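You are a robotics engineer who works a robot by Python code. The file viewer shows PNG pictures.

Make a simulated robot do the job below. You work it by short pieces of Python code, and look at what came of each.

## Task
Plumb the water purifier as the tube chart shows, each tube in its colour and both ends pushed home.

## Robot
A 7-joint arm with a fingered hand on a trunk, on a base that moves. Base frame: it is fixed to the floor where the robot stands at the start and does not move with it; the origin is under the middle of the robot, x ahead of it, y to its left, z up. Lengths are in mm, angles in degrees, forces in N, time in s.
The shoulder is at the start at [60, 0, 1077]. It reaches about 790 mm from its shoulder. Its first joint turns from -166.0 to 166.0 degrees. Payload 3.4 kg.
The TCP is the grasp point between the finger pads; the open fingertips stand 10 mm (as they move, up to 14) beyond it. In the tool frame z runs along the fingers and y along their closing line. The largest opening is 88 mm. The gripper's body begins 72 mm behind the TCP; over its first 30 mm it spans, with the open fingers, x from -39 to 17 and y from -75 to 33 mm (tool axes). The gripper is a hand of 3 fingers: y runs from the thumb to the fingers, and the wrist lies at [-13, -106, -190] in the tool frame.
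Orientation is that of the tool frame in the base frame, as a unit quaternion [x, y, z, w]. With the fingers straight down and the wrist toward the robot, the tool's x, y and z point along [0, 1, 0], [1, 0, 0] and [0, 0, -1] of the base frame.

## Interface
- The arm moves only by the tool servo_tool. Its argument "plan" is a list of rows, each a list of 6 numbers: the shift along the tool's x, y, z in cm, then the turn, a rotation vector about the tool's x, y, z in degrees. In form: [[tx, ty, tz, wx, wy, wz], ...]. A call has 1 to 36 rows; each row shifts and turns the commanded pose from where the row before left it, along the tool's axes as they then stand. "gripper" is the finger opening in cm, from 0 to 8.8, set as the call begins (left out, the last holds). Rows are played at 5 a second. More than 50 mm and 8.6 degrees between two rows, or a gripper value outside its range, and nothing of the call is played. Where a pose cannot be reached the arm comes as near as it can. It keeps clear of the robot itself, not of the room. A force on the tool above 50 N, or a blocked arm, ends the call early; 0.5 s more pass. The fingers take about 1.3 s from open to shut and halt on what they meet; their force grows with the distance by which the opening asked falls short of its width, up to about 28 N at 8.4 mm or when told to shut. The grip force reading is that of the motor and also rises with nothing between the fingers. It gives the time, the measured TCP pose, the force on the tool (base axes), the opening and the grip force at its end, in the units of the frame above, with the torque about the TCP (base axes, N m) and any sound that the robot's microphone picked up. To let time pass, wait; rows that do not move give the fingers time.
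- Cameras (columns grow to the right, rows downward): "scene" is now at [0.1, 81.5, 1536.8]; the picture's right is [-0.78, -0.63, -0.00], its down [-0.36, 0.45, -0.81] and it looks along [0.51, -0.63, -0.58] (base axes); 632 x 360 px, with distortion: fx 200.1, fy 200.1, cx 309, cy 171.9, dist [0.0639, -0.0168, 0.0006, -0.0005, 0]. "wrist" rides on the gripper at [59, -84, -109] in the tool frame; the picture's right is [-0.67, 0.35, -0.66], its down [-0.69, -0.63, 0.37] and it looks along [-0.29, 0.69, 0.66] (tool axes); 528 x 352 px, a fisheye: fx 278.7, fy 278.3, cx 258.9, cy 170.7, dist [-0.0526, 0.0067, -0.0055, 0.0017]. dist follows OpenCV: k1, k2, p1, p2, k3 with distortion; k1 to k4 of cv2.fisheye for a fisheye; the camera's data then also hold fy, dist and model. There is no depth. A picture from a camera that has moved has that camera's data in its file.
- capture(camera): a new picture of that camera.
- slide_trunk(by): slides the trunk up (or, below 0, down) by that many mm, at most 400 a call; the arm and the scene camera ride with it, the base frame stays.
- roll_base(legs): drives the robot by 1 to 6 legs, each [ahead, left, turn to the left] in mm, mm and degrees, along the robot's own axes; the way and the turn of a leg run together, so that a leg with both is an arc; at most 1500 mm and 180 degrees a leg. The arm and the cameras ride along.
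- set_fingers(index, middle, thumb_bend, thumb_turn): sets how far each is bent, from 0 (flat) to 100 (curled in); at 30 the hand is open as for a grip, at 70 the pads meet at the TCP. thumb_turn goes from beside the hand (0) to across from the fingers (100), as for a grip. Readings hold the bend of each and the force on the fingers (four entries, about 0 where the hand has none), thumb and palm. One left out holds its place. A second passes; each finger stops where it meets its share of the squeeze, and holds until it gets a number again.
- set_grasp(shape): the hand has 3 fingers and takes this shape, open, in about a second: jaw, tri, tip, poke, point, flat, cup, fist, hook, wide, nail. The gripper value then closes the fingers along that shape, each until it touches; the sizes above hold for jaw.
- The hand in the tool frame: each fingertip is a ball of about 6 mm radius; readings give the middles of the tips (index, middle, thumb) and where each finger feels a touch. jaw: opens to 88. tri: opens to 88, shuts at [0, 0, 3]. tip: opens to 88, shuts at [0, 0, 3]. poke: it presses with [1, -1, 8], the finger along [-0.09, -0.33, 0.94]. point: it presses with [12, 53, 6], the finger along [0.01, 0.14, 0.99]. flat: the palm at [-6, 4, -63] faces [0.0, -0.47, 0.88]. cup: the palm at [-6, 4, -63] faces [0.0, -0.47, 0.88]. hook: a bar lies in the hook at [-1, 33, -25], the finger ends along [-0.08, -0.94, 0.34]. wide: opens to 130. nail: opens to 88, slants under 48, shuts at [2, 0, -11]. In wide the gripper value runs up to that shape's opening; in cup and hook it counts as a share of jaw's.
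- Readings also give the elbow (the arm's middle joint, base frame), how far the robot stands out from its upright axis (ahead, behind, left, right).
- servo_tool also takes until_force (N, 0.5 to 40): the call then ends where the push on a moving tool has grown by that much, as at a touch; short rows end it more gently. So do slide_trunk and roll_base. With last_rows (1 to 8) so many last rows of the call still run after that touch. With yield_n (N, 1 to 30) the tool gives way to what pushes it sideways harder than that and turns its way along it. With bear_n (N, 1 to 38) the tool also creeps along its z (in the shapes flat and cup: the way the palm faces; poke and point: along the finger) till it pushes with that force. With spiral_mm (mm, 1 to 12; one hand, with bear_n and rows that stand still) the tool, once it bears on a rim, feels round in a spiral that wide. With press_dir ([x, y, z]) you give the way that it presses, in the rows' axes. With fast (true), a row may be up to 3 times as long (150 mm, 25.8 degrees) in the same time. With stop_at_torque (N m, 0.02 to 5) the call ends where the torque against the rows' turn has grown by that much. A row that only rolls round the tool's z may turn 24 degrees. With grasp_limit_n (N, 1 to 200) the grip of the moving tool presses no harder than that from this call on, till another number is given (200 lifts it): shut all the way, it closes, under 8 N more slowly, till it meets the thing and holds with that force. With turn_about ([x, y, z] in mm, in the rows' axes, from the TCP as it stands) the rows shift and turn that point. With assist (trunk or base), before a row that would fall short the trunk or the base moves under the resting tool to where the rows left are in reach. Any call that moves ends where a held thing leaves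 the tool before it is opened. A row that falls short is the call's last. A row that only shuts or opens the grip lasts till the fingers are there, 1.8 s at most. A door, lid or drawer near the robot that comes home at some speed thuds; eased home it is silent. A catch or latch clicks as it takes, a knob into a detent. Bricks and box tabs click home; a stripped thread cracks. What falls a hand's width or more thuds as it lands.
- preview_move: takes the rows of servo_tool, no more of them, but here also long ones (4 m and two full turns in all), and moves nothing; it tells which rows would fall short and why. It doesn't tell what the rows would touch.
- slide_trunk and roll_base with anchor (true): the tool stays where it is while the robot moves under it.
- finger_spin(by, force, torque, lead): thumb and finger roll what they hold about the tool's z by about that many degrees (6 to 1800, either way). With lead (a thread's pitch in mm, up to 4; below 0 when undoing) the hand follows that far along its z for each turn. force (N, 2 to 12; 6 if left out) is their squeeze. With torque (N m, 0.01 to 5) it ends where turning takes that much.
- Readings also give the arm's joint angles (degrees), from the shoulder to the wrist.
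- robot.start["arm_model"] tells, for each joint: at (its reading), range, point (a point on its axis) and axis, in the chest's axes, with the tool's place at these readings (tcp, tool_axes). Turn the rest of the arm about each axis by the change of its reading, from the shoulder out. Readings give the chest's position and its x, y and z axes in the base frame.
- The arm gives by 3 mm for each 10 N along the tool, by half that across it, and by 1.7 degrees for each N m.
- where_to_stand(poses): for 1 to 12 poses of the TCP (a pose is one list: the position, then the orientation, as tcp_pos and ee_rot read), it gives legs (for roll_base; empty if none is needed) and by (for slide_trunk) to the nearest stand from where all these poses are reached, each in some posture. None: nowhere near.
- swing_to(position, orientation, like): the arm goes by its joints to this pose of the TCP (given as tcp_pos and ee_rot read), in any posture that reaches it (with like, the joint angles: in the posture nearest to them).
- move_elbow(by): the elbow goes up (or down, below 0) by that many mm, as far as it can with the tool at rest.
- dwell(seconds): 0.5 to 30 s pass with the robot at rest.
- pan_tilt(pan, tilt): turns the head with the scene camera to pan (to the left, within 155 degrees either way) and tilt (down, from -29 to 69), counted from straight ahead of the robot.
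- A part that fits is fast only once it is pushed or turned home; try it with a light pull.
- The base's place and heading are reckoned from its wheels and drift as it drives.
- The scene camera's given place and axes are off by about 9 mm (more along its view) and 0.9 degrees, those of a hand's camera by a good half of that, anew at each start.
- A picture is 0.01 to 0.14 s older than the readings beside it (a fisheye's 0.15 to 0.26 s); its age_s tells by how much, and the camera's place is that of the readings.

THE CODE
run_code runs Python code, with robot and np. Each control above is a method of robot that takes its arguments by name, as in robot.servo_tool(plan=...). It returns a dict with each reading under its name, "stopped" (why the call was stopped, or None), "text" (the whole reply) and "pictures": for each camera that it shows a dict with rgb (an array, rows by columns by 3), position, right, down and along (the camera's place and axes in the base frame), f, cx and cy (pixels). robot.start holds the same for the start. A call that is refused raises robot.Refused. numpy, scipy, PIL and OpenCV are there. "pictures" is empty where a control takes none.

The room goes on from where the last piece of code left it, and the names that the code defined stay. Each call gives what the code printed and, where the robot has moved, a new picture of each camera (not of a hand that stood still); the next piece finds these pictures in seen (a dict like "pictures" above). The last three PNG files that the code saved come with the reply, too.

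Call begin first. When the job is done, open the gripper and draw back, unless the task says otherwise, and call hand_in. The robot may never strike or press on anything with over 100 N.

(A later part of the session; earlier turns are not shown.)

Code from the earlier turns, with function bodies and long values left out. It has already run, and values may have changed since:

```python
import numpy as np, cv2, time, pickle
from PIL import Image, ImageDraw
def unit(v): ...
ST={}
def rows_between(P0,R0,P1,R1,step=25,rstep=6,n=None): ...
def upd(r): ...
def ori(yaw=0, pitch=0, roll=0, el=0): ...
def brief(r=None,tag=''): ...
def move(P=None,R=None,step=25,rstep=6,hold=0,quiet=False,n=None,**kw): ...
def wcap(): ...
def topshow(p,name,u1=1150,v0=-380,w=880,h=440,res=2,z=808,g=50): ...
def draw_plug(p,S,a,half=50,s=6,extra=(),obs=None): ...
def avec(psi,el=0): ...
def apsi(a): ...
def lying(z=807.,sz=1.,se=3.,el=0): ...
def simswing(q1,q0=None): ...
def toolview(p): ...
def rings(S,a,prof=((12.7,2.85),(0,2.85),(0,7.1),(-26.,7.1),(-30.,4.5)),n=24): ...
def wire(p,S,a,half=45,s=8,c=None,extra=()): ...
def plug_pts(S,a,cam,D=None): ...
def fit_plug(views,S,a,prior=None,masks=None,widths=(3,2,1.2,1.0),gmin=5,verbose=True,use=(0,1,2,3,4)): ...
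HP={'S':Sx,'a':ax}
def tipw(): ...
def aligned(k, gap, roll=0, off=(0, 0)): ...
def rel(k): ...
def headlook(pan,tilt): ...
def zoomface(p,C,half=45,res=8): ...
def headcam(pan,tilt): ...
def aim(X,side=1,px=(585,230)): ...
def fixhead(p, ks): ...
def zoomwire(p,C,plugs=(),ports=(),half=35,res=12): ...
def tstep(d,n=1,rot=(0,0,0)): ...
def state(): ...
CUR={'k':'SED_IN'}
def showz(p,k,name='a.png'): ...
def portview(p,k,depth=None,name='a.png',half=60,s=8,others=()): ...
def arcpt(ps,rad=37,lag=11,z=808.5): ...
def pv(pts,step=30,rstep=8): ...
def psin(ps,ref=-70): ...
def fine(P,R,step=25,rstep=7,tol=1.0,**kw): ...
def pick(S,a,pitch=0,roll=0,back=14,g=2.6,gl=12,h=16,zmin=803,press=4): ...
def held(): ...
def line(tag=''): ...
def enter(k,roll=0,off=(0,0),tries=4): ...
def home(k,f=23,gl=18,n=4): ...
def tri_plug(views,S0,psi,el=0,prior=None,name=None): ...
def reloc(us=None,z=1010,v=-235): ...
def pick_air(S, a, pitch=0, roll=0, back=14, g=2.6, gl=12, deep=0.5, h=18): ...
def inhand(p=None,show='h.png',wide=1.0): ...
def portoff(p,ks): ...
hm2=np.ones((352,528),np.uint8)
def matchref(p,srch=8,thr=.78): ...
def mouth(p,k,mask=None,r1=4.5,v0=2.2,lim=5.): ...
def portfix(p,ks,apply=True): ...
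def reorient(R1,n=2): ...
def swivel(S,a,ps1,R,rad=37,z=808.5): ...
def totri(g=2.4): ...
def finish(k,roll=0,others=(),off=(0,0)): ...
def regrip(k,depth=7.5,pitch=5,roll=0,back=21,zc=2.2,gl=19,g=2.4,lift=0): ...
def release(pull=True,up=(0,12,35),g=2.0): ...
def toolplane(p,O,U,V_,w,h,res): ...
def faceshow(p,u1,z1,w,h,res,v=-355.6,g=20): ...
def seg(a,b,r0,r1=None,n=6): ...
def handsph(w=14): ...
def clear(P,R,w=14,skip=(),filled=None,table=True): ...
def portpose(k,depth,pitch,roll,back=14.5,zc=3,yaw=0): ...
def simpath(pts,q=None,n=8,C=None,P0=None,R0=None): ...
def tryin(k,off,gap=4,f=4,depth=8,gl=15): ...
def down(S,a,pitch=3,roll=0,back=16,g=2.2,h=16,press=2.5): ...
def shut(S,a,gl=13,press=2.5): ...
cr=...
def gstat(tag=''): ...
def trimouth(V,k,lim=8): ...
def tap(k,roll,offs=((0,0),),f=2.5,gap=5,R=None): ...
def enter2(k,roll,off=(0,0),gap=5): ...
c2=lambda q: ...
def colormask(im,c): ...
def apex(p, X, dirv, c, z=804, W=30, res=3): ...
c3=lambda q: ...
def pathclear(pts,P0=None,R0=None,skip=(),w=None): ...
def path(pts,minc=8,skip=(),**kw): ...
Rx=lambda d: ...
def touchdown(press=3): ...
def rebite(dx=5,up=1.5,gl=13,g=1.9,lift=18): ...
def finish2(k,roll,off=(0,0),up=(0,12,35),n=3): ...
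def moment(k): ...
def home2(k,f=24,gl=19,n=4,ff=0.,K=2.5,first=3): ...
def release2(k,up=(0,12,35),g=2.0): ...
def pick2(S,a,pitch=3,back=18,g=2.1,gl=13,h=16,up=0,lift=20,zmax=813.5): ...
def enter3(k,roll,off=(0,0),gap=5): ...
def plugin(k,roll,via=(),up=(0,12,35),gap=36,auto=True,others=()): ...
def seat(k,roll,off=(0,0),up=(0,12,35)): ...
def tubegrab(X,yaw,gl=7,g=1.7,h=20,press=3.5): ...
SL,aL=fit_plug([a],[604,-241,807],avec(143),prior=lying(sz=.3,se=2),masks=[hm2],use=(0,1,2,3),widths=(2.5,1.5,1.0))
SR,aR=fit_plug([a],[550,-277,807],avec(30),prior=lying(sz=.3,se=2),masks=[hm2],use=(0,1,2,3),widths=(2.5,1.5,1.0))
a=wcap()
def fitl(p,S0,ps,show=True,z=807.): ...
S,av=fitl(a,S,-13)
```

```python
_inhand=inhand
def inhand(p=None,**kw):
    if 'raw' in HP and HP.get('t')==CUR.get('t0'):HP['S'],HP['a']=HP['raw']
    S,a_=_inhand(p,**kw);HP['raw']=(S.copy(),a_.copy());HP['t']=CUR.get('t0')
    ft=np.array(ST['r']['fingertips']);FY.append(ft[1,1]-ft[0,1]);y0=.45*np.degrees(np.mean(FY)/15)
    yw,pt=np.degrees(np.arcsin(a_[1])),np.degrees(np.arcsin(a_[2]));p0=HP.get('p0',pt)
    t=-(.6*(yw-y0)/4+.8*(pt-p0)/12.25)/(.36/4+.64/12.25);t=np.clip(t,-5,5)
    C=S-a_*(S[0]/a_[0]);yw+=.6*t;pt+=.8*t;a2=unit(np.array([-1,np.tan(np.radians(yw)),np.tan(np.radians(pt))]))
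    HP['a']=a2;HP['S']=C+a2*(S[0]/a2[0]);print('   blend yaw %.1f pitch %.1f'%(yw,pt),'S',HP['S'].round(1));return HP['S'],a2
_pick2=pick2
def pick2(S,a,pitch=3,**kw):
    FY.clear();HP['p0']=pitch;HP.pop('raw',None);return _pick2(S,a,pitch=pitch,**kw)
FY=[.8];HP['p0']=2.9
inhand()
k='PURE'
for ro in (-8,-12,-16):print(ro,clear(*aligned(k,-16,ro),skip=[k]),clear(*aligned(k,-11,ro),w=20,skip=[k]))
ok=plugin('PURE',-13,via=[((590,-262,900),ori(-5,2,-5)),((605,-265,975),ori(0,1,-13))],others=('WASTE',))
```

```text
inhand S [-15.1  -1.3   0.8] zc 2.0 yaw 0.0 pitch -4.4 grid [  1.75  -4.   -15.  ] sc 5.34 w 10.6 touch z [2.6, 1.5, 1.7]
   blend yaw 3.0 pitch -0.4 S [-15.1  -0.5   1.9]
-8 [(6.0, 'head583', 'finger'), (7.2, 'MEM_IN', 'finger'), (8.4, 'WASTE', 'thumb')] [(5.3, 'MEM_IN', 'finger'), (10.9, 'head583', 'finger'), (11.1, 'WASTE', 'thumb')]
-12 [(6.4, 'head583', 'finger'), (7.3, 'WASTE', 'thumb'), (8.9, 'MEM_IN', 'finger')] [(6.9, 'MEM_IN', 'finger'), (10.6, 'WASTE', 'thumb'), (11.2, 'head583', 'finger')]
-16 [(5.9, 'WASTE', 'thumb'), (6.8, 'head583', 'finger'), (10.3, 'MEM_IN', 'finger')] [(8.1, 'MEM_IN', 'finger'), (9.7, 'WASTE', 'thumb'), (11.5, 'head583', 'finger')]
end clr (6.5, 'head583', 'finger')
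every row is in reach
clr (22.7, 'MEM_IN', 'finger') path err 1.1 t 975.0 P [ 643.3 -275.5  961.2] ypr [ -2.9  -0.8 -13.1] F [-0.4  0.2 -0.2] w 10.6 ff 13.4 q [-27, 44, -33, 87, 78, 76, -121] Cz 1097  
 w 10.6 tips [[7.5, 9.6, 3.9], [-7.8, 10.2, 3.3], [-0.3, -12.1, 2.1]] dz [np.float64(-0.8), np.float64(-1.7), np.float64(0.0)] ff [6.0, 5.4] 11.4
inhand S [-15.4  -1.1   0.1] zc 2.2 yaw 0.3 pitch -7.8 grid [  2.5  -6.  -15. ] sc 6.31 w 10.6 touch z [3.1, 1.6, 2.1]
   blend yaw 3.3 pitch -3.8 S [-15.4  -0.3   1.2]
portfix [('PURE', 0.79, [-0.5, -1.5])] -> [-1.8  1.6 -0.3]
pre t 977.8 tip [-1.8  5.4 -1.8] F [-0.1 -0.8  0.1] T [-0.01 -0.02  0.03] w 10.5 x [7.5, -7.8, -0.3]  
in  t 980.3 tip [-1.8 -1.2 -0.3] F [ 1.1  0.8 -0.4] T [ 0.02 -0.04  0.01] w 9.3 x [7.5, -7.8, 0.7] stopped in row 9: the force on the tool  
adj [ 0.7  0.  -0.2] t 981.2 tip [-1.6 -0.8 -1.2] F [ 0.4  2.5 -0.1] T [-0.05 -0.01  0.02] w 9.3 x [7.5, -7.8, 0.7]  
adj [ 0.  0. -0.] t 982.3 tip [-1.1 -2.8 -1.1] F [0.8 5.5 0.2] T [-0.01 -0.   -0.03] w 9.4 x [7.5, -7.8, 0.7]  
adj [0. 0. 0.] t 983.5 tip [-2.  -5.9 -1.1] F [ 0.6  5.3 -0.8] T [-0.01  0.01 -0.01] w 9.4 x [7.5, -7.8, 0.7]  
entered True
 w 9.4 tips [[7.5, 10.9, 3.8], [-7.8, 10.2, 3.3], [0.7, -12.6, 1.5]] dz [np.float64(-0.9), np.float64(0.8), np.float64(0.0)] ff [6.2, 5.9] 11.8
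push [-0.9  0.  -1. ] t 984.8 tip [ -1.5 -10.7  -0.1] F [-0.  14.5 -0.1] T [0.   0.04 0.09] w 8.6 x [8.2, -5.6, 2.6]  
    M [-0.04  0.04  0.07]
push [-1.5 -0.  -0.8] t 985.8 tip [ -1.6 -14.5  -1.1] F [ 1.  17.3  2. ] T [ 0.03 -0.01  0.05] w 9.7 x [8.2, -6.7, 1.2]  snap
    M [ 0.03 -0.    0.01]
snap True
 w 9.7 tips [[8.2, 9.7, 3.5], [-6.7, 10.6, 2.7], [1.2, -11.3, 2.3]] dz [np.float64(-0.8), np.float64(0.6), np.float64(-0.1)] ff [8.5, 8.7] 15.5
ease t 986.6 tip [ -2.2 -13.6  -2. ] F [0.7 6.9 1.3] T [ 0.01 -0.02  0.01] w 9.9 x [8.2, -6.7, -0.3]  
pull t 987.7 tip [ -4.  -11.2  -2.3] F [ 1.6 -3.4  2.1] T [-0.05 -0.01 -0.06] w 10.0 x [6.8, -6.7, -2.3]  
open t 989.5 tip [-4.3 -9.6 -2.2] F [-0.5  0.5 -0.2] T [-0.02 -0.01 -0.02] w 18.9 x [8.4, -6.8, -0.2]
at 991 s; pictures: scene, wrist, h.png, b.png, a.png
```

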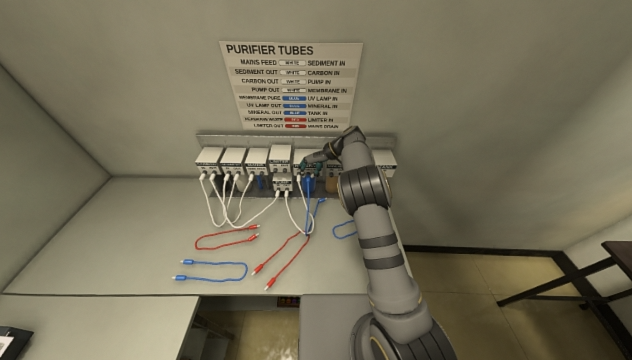

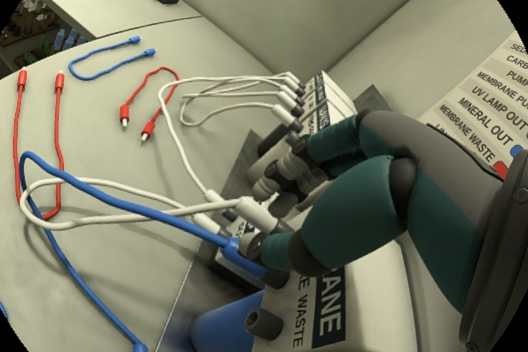

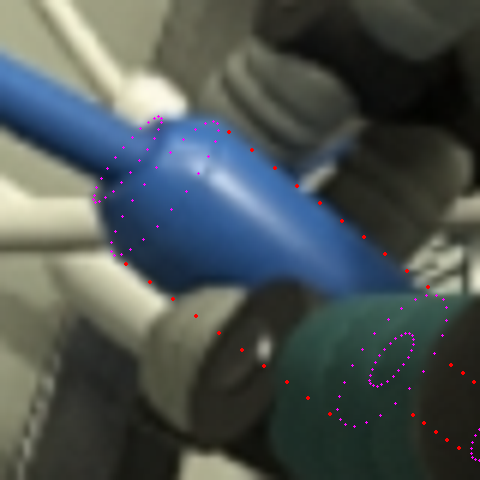

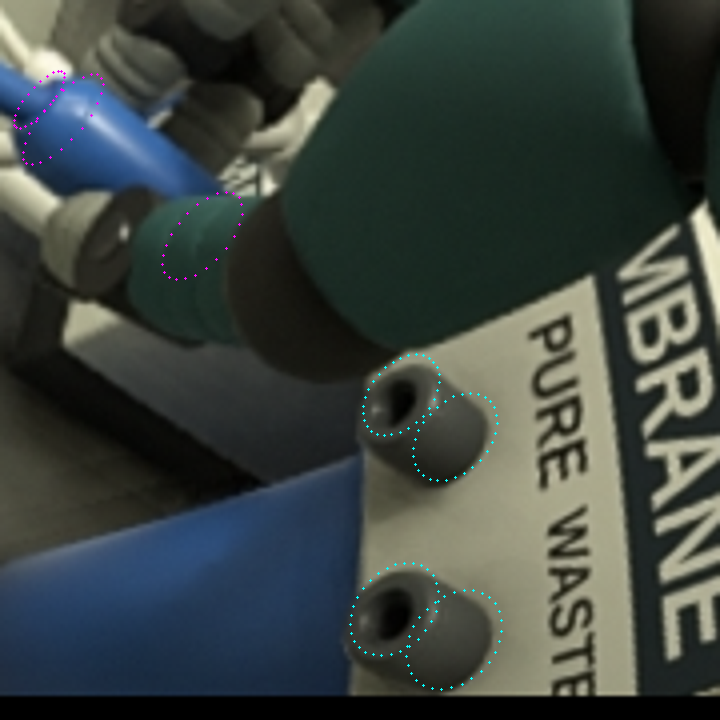

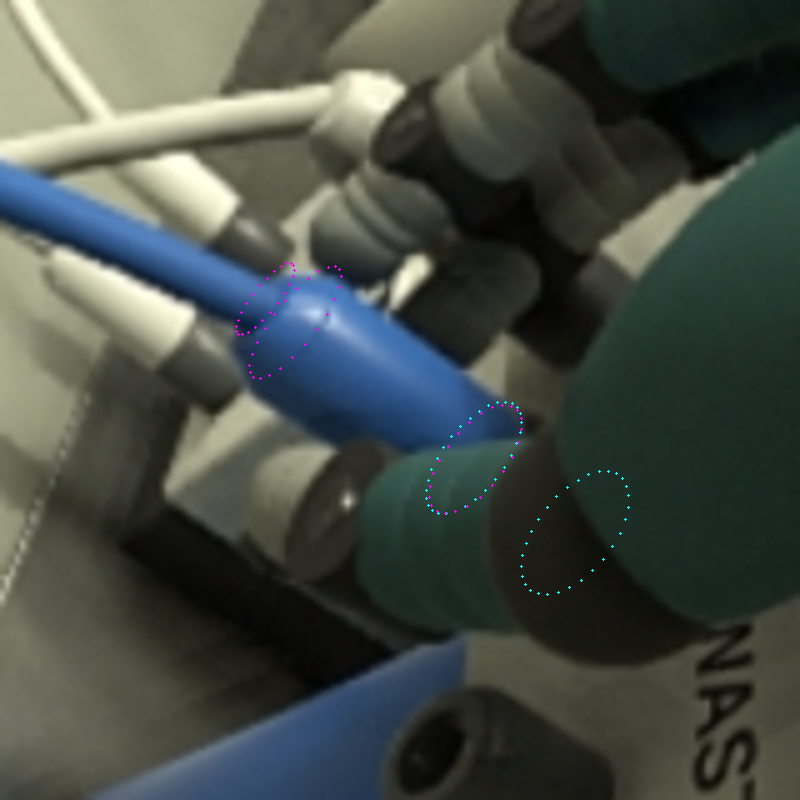

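```python
pts=[((600,-270,1010),ori(-10,2,-8)),((535,-260,990),ori(-30,0,0)),((535,-275,890),ori(-35,0,0))]
if pv(pts):path(pts,step=22,hold=2)
a=wcap();Image.fromarray(a['rgb']).resize((1056,704),Image.BICUBIC).save('a.png');topshow(a,'b.png',u1=700,v0=-380,w=240,h=260,res=3,z=807,g=20)
```

```text
every row is in reach
clr (23.3, 'PURE', 'finger') path err 1.5 t 993.7 P [ 536.  -275.5  890.9] ypr [-35.   -0.    0.1] F [ 0.2 -1.2 -0.6] w 19.1 ff 0.1 q [-27, 40, -37, 106, 83, 51, -116] Cz 1098
at 994 s; pictures: scene, wrist, a.png, b.png
```

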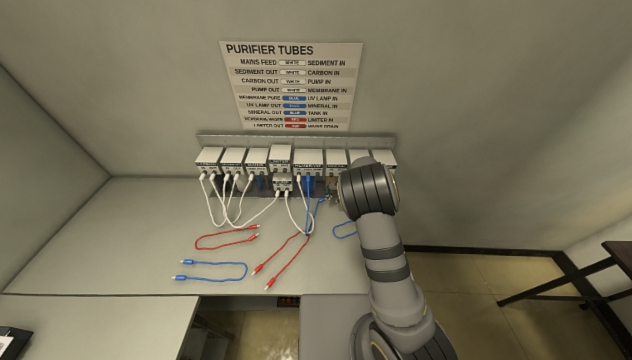

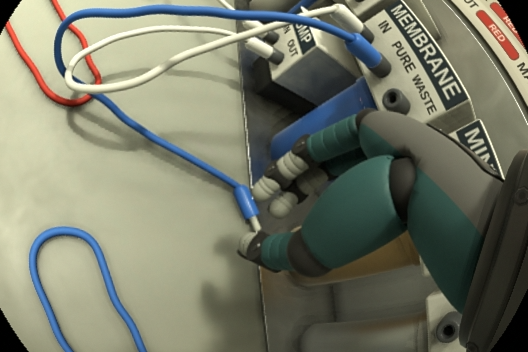

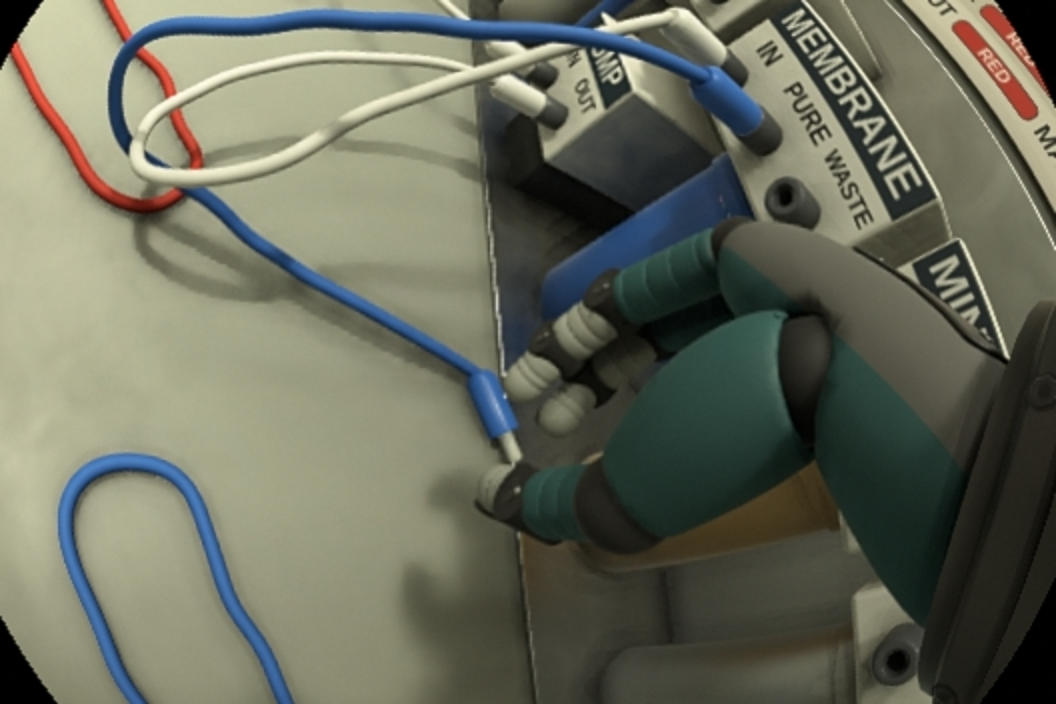

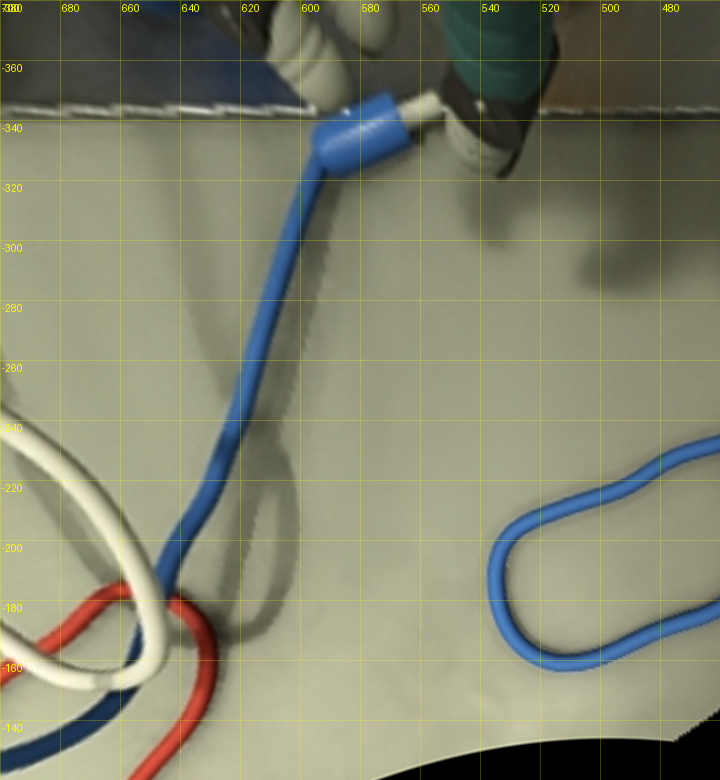

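```python
S0=np.array([567,-340,808.]);av=avec(-67)
for h in (4,24):print(clear(S0-av*18+[0,0,h],ori(-67,2,0),w=21))
pts=[((535,-310,862),ori(-60,0,0))]
print(pathclear(pts))
if pv(pts):path(pts,step=15,hold=2)
a2=wcap()
S,av=fit_plug([a,a2],S0,av,prior=lying(z=808.5,sz=2,se=5),masks=[hm2,hm2],use=(0,1,2,3),widths=(2.5,1.5,1.0))
Image.fromarray(np.hstack([draw_plug(a,S,av,half=40),draw_plug(a2,S,av,half=40)])).save('f.png')
```

```text
[(2.0, 'table', 'thumb'), (17.7, 'can642', 'finger'), (23.8, 'MIN_IN', 'wrist')]
[(14.4, 'MIN_IN', 'wrist'), (17.7, 'can642', 'finger'), (22.0, 'table', 'thumb')]
(13.0, 'MIN_IN', 'palm', [535.0, -300.0, 870.0])
every row is in reach
clr (13.0, 'MIN_IN', 'palm') path err 1.3 t 995.2 P [ 535.  -308.7  861.7] ypr [-60.1   0.1  -0.5] F [-0.6  0.1 -0.6] w 19.1 ff 0.0 q [-30, 45, -35, 105, 99, 35, -105] Cz 1098  
fit S [ 564.97 -341.55  806.13] a [-0.927, -0.376, 0.0] psi,el [-67.9   0. ] n [[0, 0, 0, 0, 0], [20, 8, 6, 0, 0]] rms 0.76
at 995 s; pictures: scene, wrist, f.png
```

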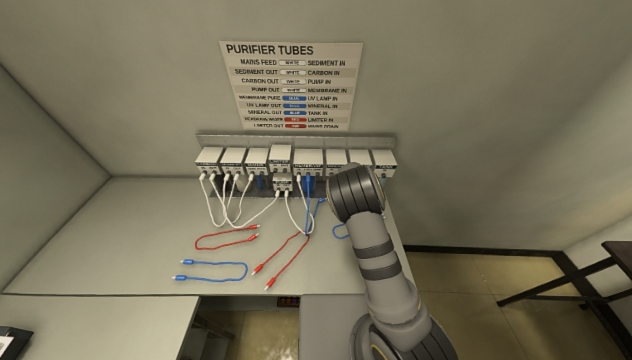

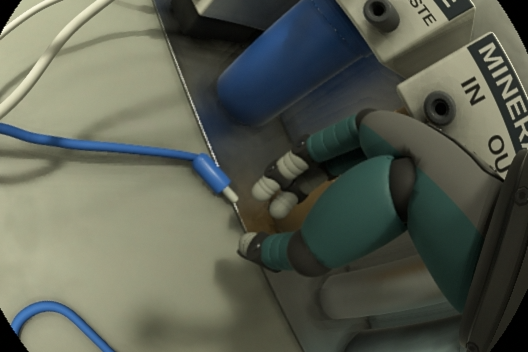

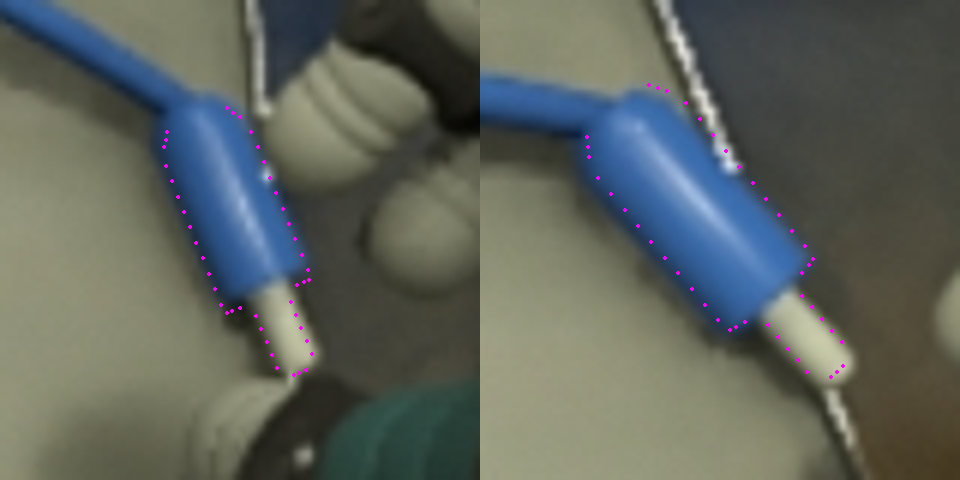

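```python
S=np.array([565.2,-340.6,807.]);av=avec(-68)
ok=pick2(S,av,pitch=2,back=17.5,g=2.0,h=14,lift=10,zmax=817);print(ok)
if ok:
    path([(ST['P']+[-8,45,6],ST['R'])],step=8,hold=1);wcap();inhand();gstat()
```

```text
touch z 813.5 [0.8 0.2 2.6] [2.5, 0.2, 0.1, 0.1, 0.0, 0.1] [[11.3, 16.0, 9.9], None, None]
plug in tool [-17.4  -2.6   7.2]
shut t 1001.3 P [ 582.3 -336.3  814. ] ypr [-68.2   2.1   0. ] F [ 0.  -0.3  2.8] w 7.9 ff 4.8 q [-34, 55, -31, 96, 108, 22, -99] Cz 1098  
 w 7.9 tips [[6.8, 11.5, 3.7], [-6.3, 8.2, 3.2], [0.3, -12.9, 2.7]] dz [np.float64(2.3), np.float64(2.2), np.float64(1.4)] ff [3.7, 2.6] 5.4
pred [-15.4  -1.9   3.6]
inhand S [-15.9  -1.6   4.4] zc 5.8 yaw -0.1 pitch -5.2 grid [  5.5  -6.  -16. ] sc 3.79 w 8.0 touch z [4.6, 4.8, 5.5]
   blend yaw -1.6 pitch -7.3 S [-15.9  -2.    3.8]
 w 8.0 tips [[6.8, 11.5, 3.7], [-6.3, 8.2, 3.2], [0.3, -12.9, 2.7]] dz [np.float64(0.9), np.float64(1.6), np.float64(2.8)] ff [2.0, 2.5] 4.8
True
clr (24.7, 'MIN_IN', 'wrist') path err 2.3 t 1003.7 P [ 572.6 -290.8  828.3] ypr [-68.2   2.1  -0.1] F [-0.5 -0.2 -0.1] w 7.9 ff 5.1 q [-39, 47, -34, 110, 118, 24, -111] Cz 1098  
inhand S [-16.   -1.6   4.4] zc 5.6 yaw -0.2 pitch -4.4 grid [  5.5  -8.  -16. ] sc 4.18 w 7.9 touch z [4.2, 5.3, 5.3]
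   blend yaw -1.9 pitch -6.6 S [-16.   -2.1   3.8]
 w 7.9 tips [[8.0, 11.4, 3.9], [-6.3, 8.2, 3.2], [1.0, -12.7, 3.0]] dz [np.float64(0.3), np.float64(2.1), np.float64(2.3)] ff [2.2, 2.2] 4.5
at 1004 s; pictures: scene, wrist, h.png
```

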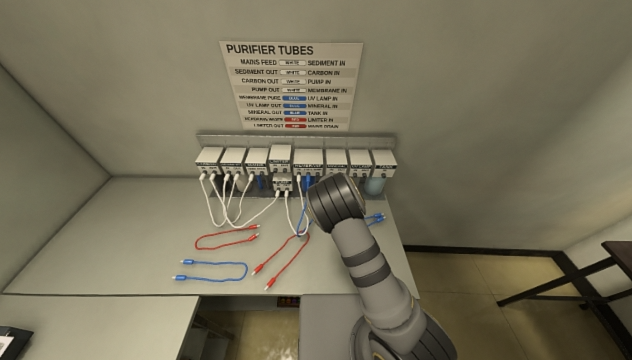

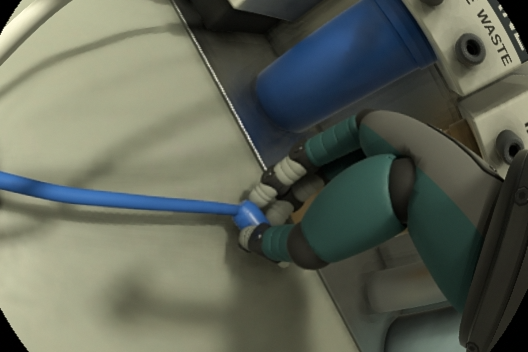

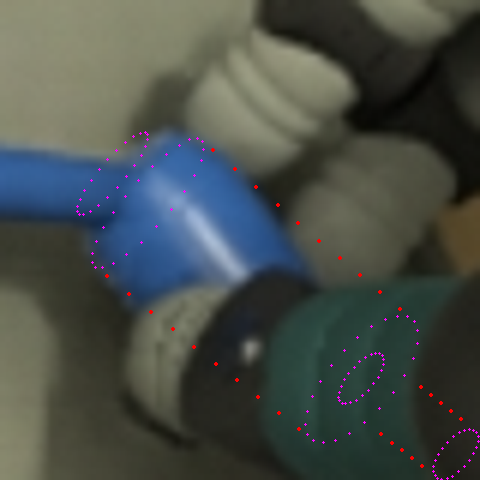

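```python
_rebite=rebite
def rebite(dx=0,up=.3,**kw):
    FY.clear();HP['p0']=float(np.degrees(np.arcsin(-ST['R'][2,0])));HP.pop('raw',None);return _rebite(dx,up=up,**kw)
path([((568,-282,822),ori(-40,3,0))],step=8,hold=1)
HP['S'][0]=-16
print(rebite(0,g=2.1))
Image.fromarray(np.hstack([cr(ST['wdown']),cr(ST['w'])])).save('a.png')
```

```text
clr (53.3, 'MIN_OUT', 'wrist') path err 2.0 t 1005.1 P [ 569.2 -281.3  823.4] ypr [-39.7   2.6  -0. ] F [-0.3 -0.5 -0.8] w 7.9 ff 5.3 q [-32, 51, -35, 105, 102, 44, -124] Cz 1098  
touch z 810.3 [ 0.9 -0.2  3.5] [3.4, 0.1, 0.1, 0.0, 0.1, 0.0] [[10.0, 17.4, 9.9], None, None]
shut t 1013.8 P [ 570.2 -282.9  810.4] ypr [-39.9   2.6  -0. ] F [ 0.9 -1.2  4. ] w 4.9 ff 2.3 q [-31, 53, -34, 104, 104, 44, -125] Cz 1098  
 w 4.9 tips [[8.0, 3.4, 3.7], [-8.0, 11.9, 3.3], [0.2, -13.4, 2.9]] dz [None, None, np.float64(3.8)] ff [0.1, 0.2] 3.3
pred [-16.   -1.8   3.3] [-1.    0.    0.04]
inhand S [-16.9  -1.7   3.1] zc -0.9 yaw -0.1 pitch 13.3 grid [ -1.25  12.   -17.  ] sc 4.20 w 4.9 touch z [None, 3.0, 1.4]
   blend yaw 2.9 pitch 17.3 S [-16.9  -0.8   4.4]
 w 4.9 tips [[5.5, 3.0, 4.0], [-8.4, 11.3, 2.9], [-0.1, -10.3, 1.8]] dz [None, np.float64(0.1), np.float64(-0.4)] ff [0.4, 7.1] 10.3
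True
at 1015 s; pictures: scene, wrist, h.png, a.png
```

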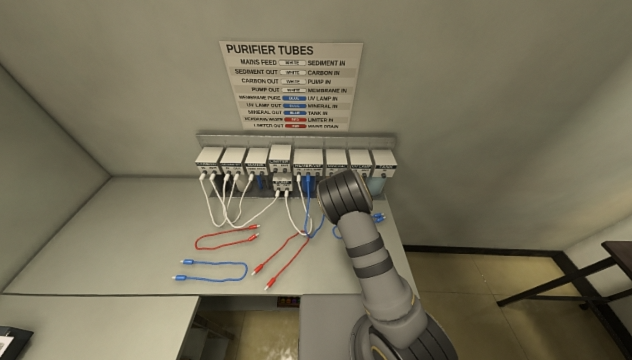

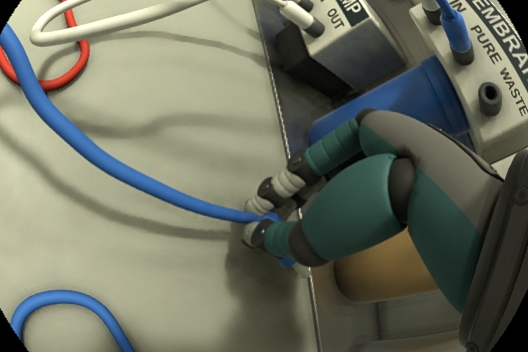

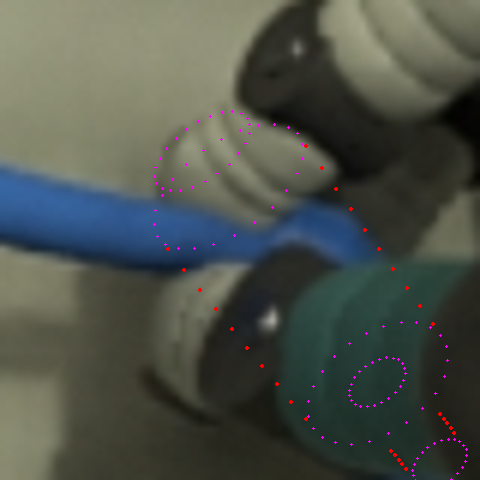

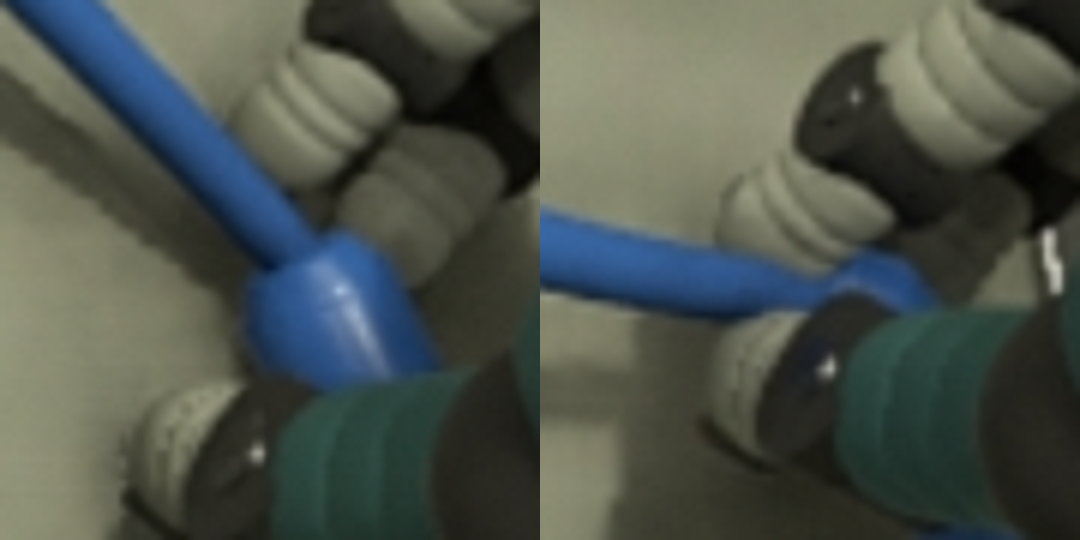

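```python
r=upd(robot.servo_tool(plan=rows_between(ST['P'],ST['R'],np.array([ST['P'][0]-4,ST['P'][1]+2,808]),ST['R'],step=3),until_force=2))
r=upd(robot.servo_tool(plan=[[0]*6]*2,gripper=2.1))
Sg=ST['P']+ST['R']@np.array([-31,-2,3.]);Sg[2]=807;print(Sg)
path([(ST['P']+[0,0,22],ST['R']),(Sg+avec(-48)*2+[-6,6,52],ori(-45,2,0))],step=12,hold=2,minc=6)
a=wcap();topshow(a,'a.png',u1=640,v0=-360,w=160,h=140,res=4,z=807,g=20)
```

```text
[ 544.45 -302.45  807.  ]
clr (23.0, 'MIN_IN', 'palm') path err 1.6 t 1021.0 P [ 536.8 -299.3  859.5] ypr [-44.7   2.4  -0.2] F [-0.1 -0.1 -0.4] w 22.0 ff 0.0 q [-30, 46, -38, 104, 95, 44, -116] Cz 1098
at 1021 s; pictures: scene, wrist, a.png
```

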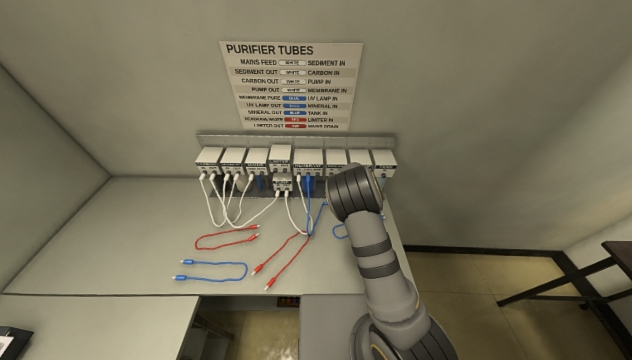

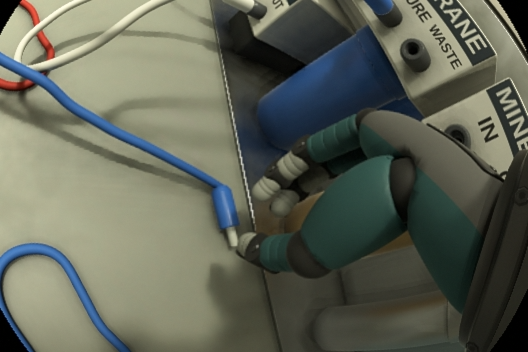

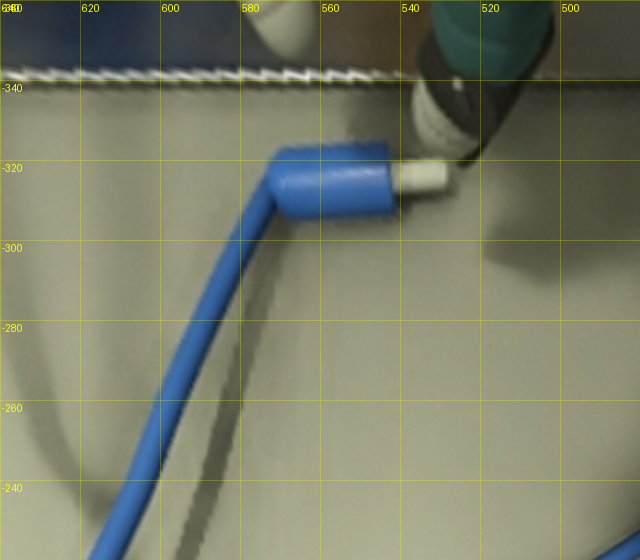

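```python
path([((532,-306,862),ori(-75,0,0))],step=12,hold=2,minc=6)
a=wcap();S,av=fitl(a,(542,-315.5),-86)
S=S+[0,.8,0]
ok=pick2(S,av,pitch=2,back=18,g=1.9,h=14,lift=14);print(ok)
```

```text
clr (17.6, 'MIN_OUT', 'palm') path err 1.4 t 1024.8 P [ 530.6 -306.1  861.9] ypr [-75.1   0.   -0.2] F [-0.4  1.1  0.3] w 22.0 ff 0.0 q [-36, 43, -38, 110, 106, 25, -97] Cz 1098  
fit S [ 542.25 -314.14  807.  ] a [-0.992, -0.126, 0.0] psi,el [-82.8   0. ] n [[10, 2, 2, 0, 0]] rms 0.54
touch z 825.6 [-0.4 -1.1  2.7] [2.6, 0.5, 0.1, 0.1, 0.0, 0.0] [[7.2, 16.4, 9.2], [-4.5, 13.5, 9.6], None]
NOT DOWN
False
at 1028 s; pictures: scene, wrist, f.png
```

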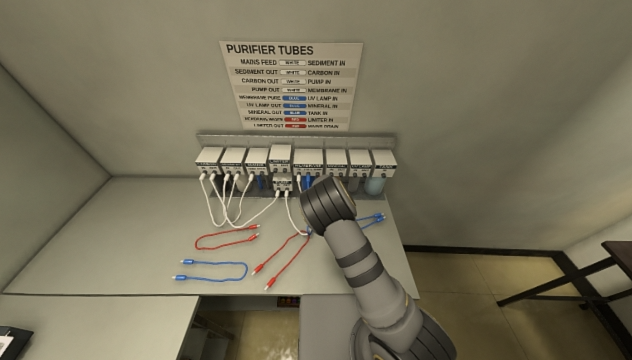

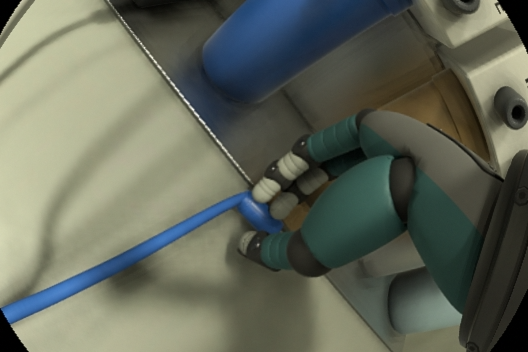

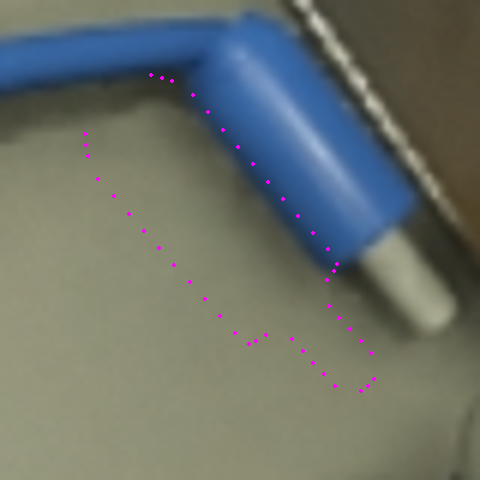

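```python
path([(ST['P']+[-22,-8,30],ori(-80,0,0))],step=10,hold=4,minc=5)
a=wcap();S,av=fitl(a,(543,-330),-84)
topshow(a,'a.png',u1=620,v0=-370,w=140,h=100,res=5,z=807,g=10)
```

```text
clr (9.9, 'can529', 'finger') path err 3.3 t 1030.0 P [ 536.5 -321.9  852.8] ypr [-79.7   0.5   0.5] F [ 0.2 -0.3 -0.8] w 19.5 ff 0.0 q [-35, 46, -35, 105, 102, 19, -88] Cz 1098  
fit S [ 543.65 -330.02  807.06] a [-0.997, -0.072, 0.001] psi,el [-85.8   0.1] n [[20, 10, 6, 3, 0]] rms 0.76
at 1030 s; pictures: scene, wrist, f.png, a.png
```

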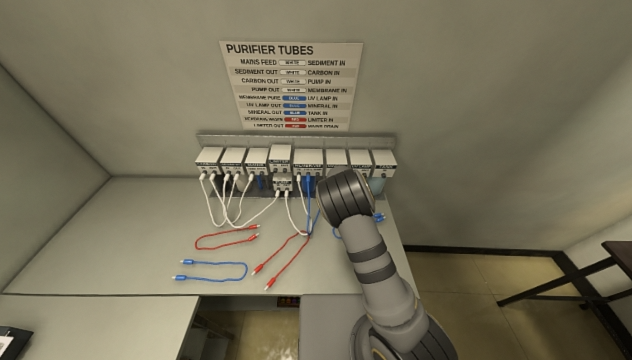

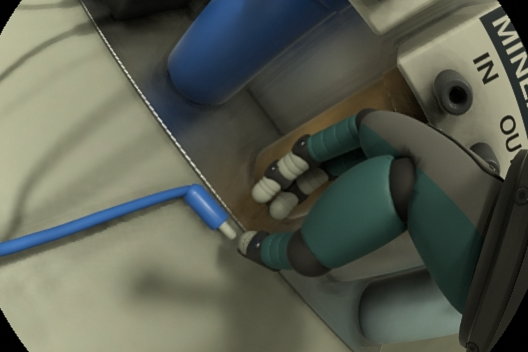

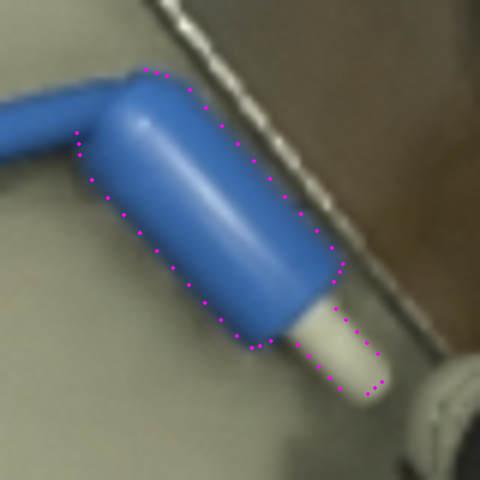

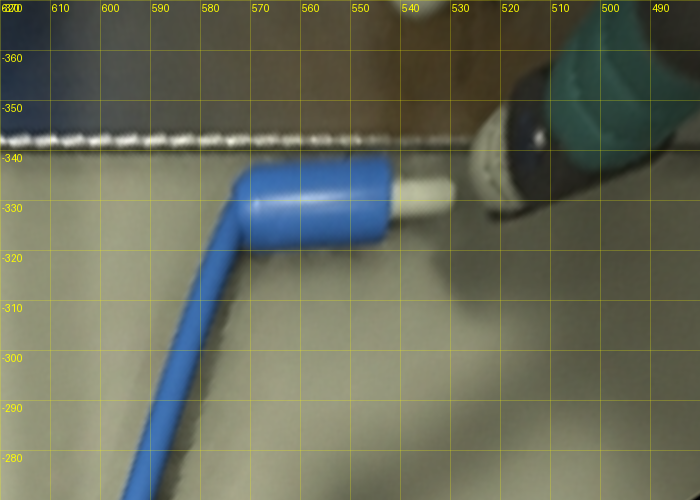

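```python
R=ori(-87,2,0);G=S-avec(-86)*18.5+[0,-1.5,0]
path([(np.array([G[0],G[1],835]),R)],step=10,hold=1,minc=5)
fine(np.array([G[0],G[1],828]),R,gripper=2.1)
r=upd(robot.servo_tool(plan=rows_between(ST['P'],ST['R'],np.array([G[0],G[1],814.8]),R,step=3)+[[0]*6],until_force=2.5));brief(r);print(r['touch'])
if ST['P'][2]<818:
    r=upd(robot.servo_tool(plan=tstep((0,12,0),4)+tstep((0,10,-3),4),until_force=4));brief(r)
    touchdown();ST['wdown']=wcap()
    FY.clear();HP['p0']=2;HP.pop('raw',None)
    r=upd(robot.servo_tool(plan=tstep((0,-2,.5),1)+[[0]*6]*2,gripper=0,grasp_limit_n=13));brief(r,'shut');gstat();CUR['t0']=r['time']
    HP['S']=np.array([-16.5,-1.8,3.4]);HP['a']=unit(np.array([-1,0,.035]))
    move(ST['P']+[0,8,18],step=8,quiet=True);wcap();inhand();gstat()
    Image.fromarray(np.hstack([cr(ST['wdown']),cr(ST['w'])])).save('a.png')
```

```text
clr (9.8, 'can529', 'finger') path err 3.1 t 1031.3 P [ 564.7 -331.9  835.3] ypr [-87.2   1.7  -0.4] F [ 0.7  0.2 -0.8] w 19.5 ff 0.1 q [-37, 50, -31, 101, 104, 9, -80] Cz 1098  
 t 1034.1 P [ 563.1 -331.9  815.2] ypr [-87.1   2.3  -0.3] F [-0.9 -0.2 -0.6] w 20.9 ff 0.0 q [-40, 55, -35, 100, 113, 12, -85] Cz 1098  
Traceback (most recent call last):
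  File "code187", line 4, in <module>
    r=upd(robot.servo_tool(plan=rows_between(ST['P'],ST['R'],np.array([G[0],G[1],814.8]),R,step=3)+[[0]*6],until_force=2.5));brief(r);print(r['touch'])
                                                                                                                                            ~^^^^^^^^^
KeyError: 'touch'
at 1034 s; pictures: scene, wrist
```

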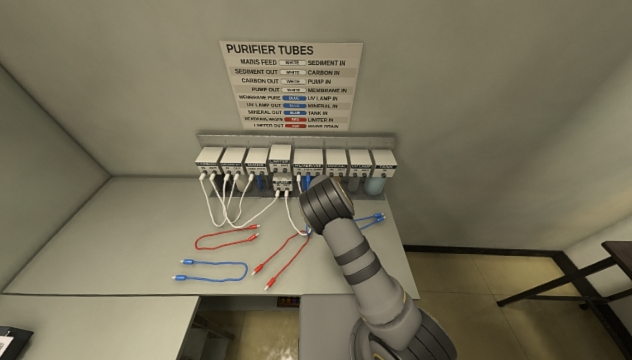

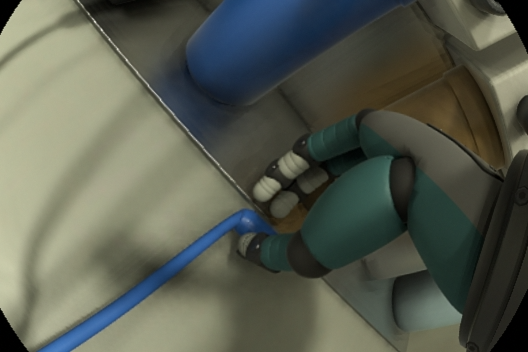

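```python
r=upd(robot.servo_tool(plan=tstep((0,12,0),4)+tstep((0,10,-3),4),until_force=4));brief(r)
touchdown();ST['wdown']=wcap()
FY.clear();HP['p0']=2;HP.pop('raw',None)
r=upd(robot.servo_tool(plan=tstep((0,-2,.5),1)+[[0]*6]*2,gripper=0,grasp_limit_n=13));brief(r,'shut');gstat();CUR['t0']=r['time']
HP['S']=np.array([-16.5,-1.8,3.4]);HP['a']=unit(np.array([-1,0,.035]))
move(ST['P']+[0,8,18],step=8,quiet=True);wcap();inhand();gstat()
Image.fromarray(np.hstack([cr(ST['wdown']),cr(ST['w'])])).save('a.png')
```

```text
t 1036.3 P [ 564.2 -307.6  811.5] ypr [-87.2   2.4  -0.4] F [ 0.6 -0.1 -0.5] w 21.0 ff 0.1 q [-48, 56, -41, 106, 123, 16, -90] Cz 1098  
touch z 809.3 [-0.5  0.3  4.7] [0.1, 0.0, 0.0, 0.0, 4.1, 0.0] [None, None, [2.8, -19.2, 9.9]]
shut t 1039.6 P [ 563.  -309.6  810.1] ypr [-87.3   2.4  -0.2] F [-0.   0.8  4.5] w 8.1 ff 13.4 q [-47, 56, -40, 105, 122, 16, -90] Cz 1098  
 w 8.1 tips [[6.8, 9.6, 3.2], [-7.6, 10.0, 2.9], [0.7, -12.2, 3.1]] dz [np.float64(0.0), np.float64(0.2), np.float64(2.1)] ff [5.1, 6.2] 15.6
inhand S [-17.2  -1.    4.1] zc 2.2 yaw -0.1 pitch 6.5 grid [  2.5   6.  -17. ] sc 3.78 w 7.6 touch z [3.3, 3.3, 3.7]
   blend yaw -1.8 pitch 4.3 S [-17.2  -1.5   3.5]
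 w 7.6 tips [[8.0, 10.5, 2.8], [-7.6, 10.0, 2.9], [0.7, -12.2, 3.1]] dz [np.float64(0.5), np.float64(0.4), np.float64(0.6)] ff [3.8, 5.2] 9.4
at 1041 s; pictures: scene, wrist, h.png, a.png
```

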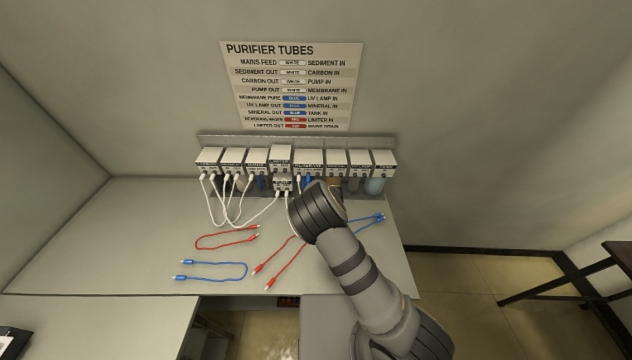

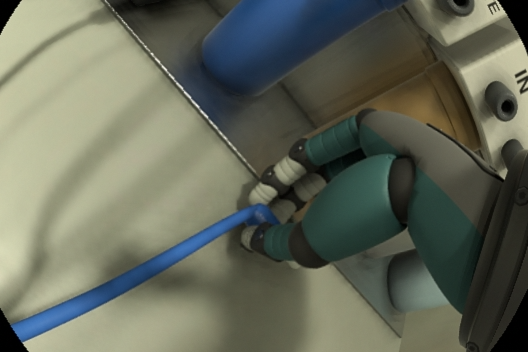

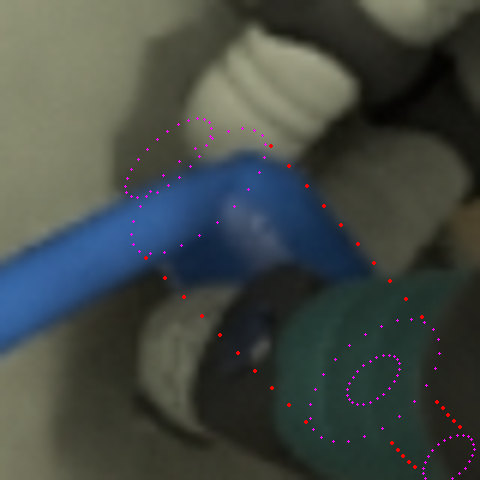

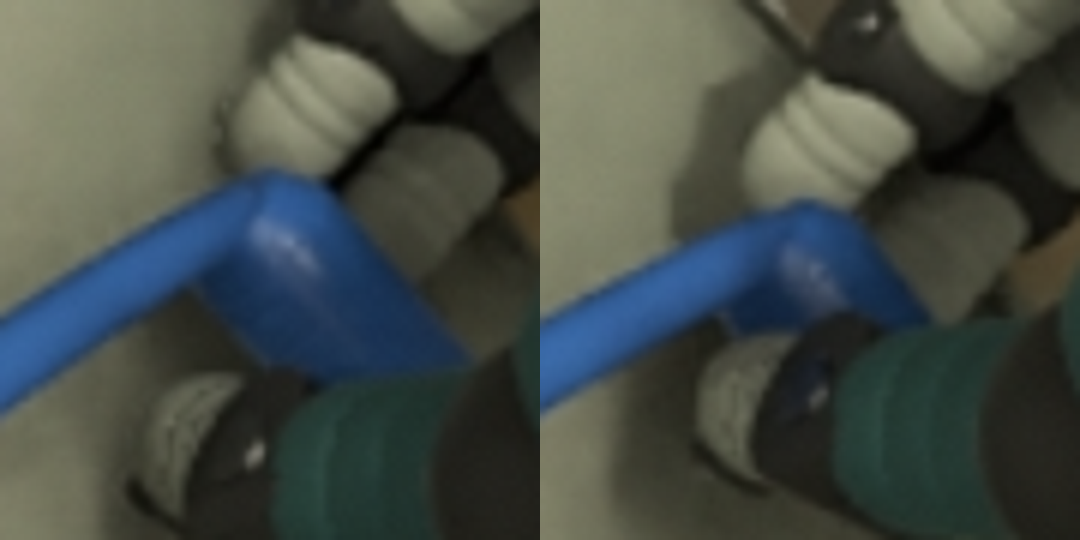

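```python
r=upd(robot.servo_tool(plan=rows_between(ST['P'],ST['R'],np.array([ST['P'][0],ST['P'][1]-6,808]),ST['R'],step=3),until_force=2.5))
touchdown(2.5)
r=upd(robot.servo_tool(plan=tstep((0,0,1),1)+[[0]*6],gripper=1.8))
d=ST['R'][:,0]*[1,1,0]*-7.5+[0,0,-.5]
r=upd(robot.servo_tool(plan=tstep(d,2)+[[0]*6]));ST['wdown']=wcap();brief(r)
FY.clear();HP.pop('raw',None)
r=upd(robot.servo_tool(plan=[[0]*6]*2,gripper=0,grasp_limit_n=13));brief(r,'shut');gstat();CUR['t0']=r['time']
HP['S']=np.array([-16.,-1.8,3.4]);HP['a']=unit(np.array([-1,0,.035]))
path([(ST['P']+[-10,12,22],ST['R']),((535,-280,850),ori(-45,2,0))],step=10,hold=1);wcap();inhand();gstat()
Image.fromarray(np.hstack([cr(ST['wdown']),cr(ST['w'])])).save('a.png')
```

```text
touch z 810.8 [-0.1 -0.8  2. ] [4.3, 5.8, 0.1, 0.0, 11.7, 0.0] [[6.0, 6.8, 3.1], [-8.0, 6.1, 4.1], [-1.2, -9.2, 4.1]]
 t 1045.9 P [ 555.6 -306.7  810.5] ypr [-87.3   2.3  -0.4] F [0.1 0.4 2. ] w 17.5 ff 0.0 q [-48, 57, -42, 106, 124, 18, -91] Cz 1098  
shut t 1047.5 P [ 555.7 -307.7  809.4] ypr [-87.3   2.3  -0.4] F [ 0.1 -0.5  0.3] w 10.5 ff 13.5 q [-48, 57, -42, 106, 124, 18, -91] Cz 1098  
 w 10.5 tips [[6.9, 8.3, 2.5], [-7.7, 8.8, 2.1], [-0.8, -12.1, 2.0]] dz [np.float64(1.4), np.float64(0.4), np.float64(0.3)] ff [6.4, 5.9] 11.6
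clr (36.3, 'can529', 'finger') path err 1.7 t 1050.2 P [ 535.7 -280.7  851.4] ypr [-44.8   1.7  -0. ] F [ 0.7 -0.5  0.1] w 10.1 ff 13.3 q [-39, 52, -48, 109, 104, 52, -118] Cz 1098  
inhand S [-18.5  -1.8   4.9] zc 1.2 yaw -0.5 pitch 11.5 grid [  1.   8. -19.] sc 3.90 w 10.1 touch z [3.1, 3.3, 1.9]
   blend yaw -2.3 pitch 9.1 S [-18.5  -2.4   4.1]
 w 10.1 tips [[6.9, 8.3, 2.5], [-7.7, 8.8, 2.1], [1.1, -11.9, 2.2]] dz [np.float64(0.6), np.float64(1.2), np.float64(-0.3)] ff [5.8, 6.0] 11.8
at 1050 s; pictures: scene, wrist, h.png, a.png
```

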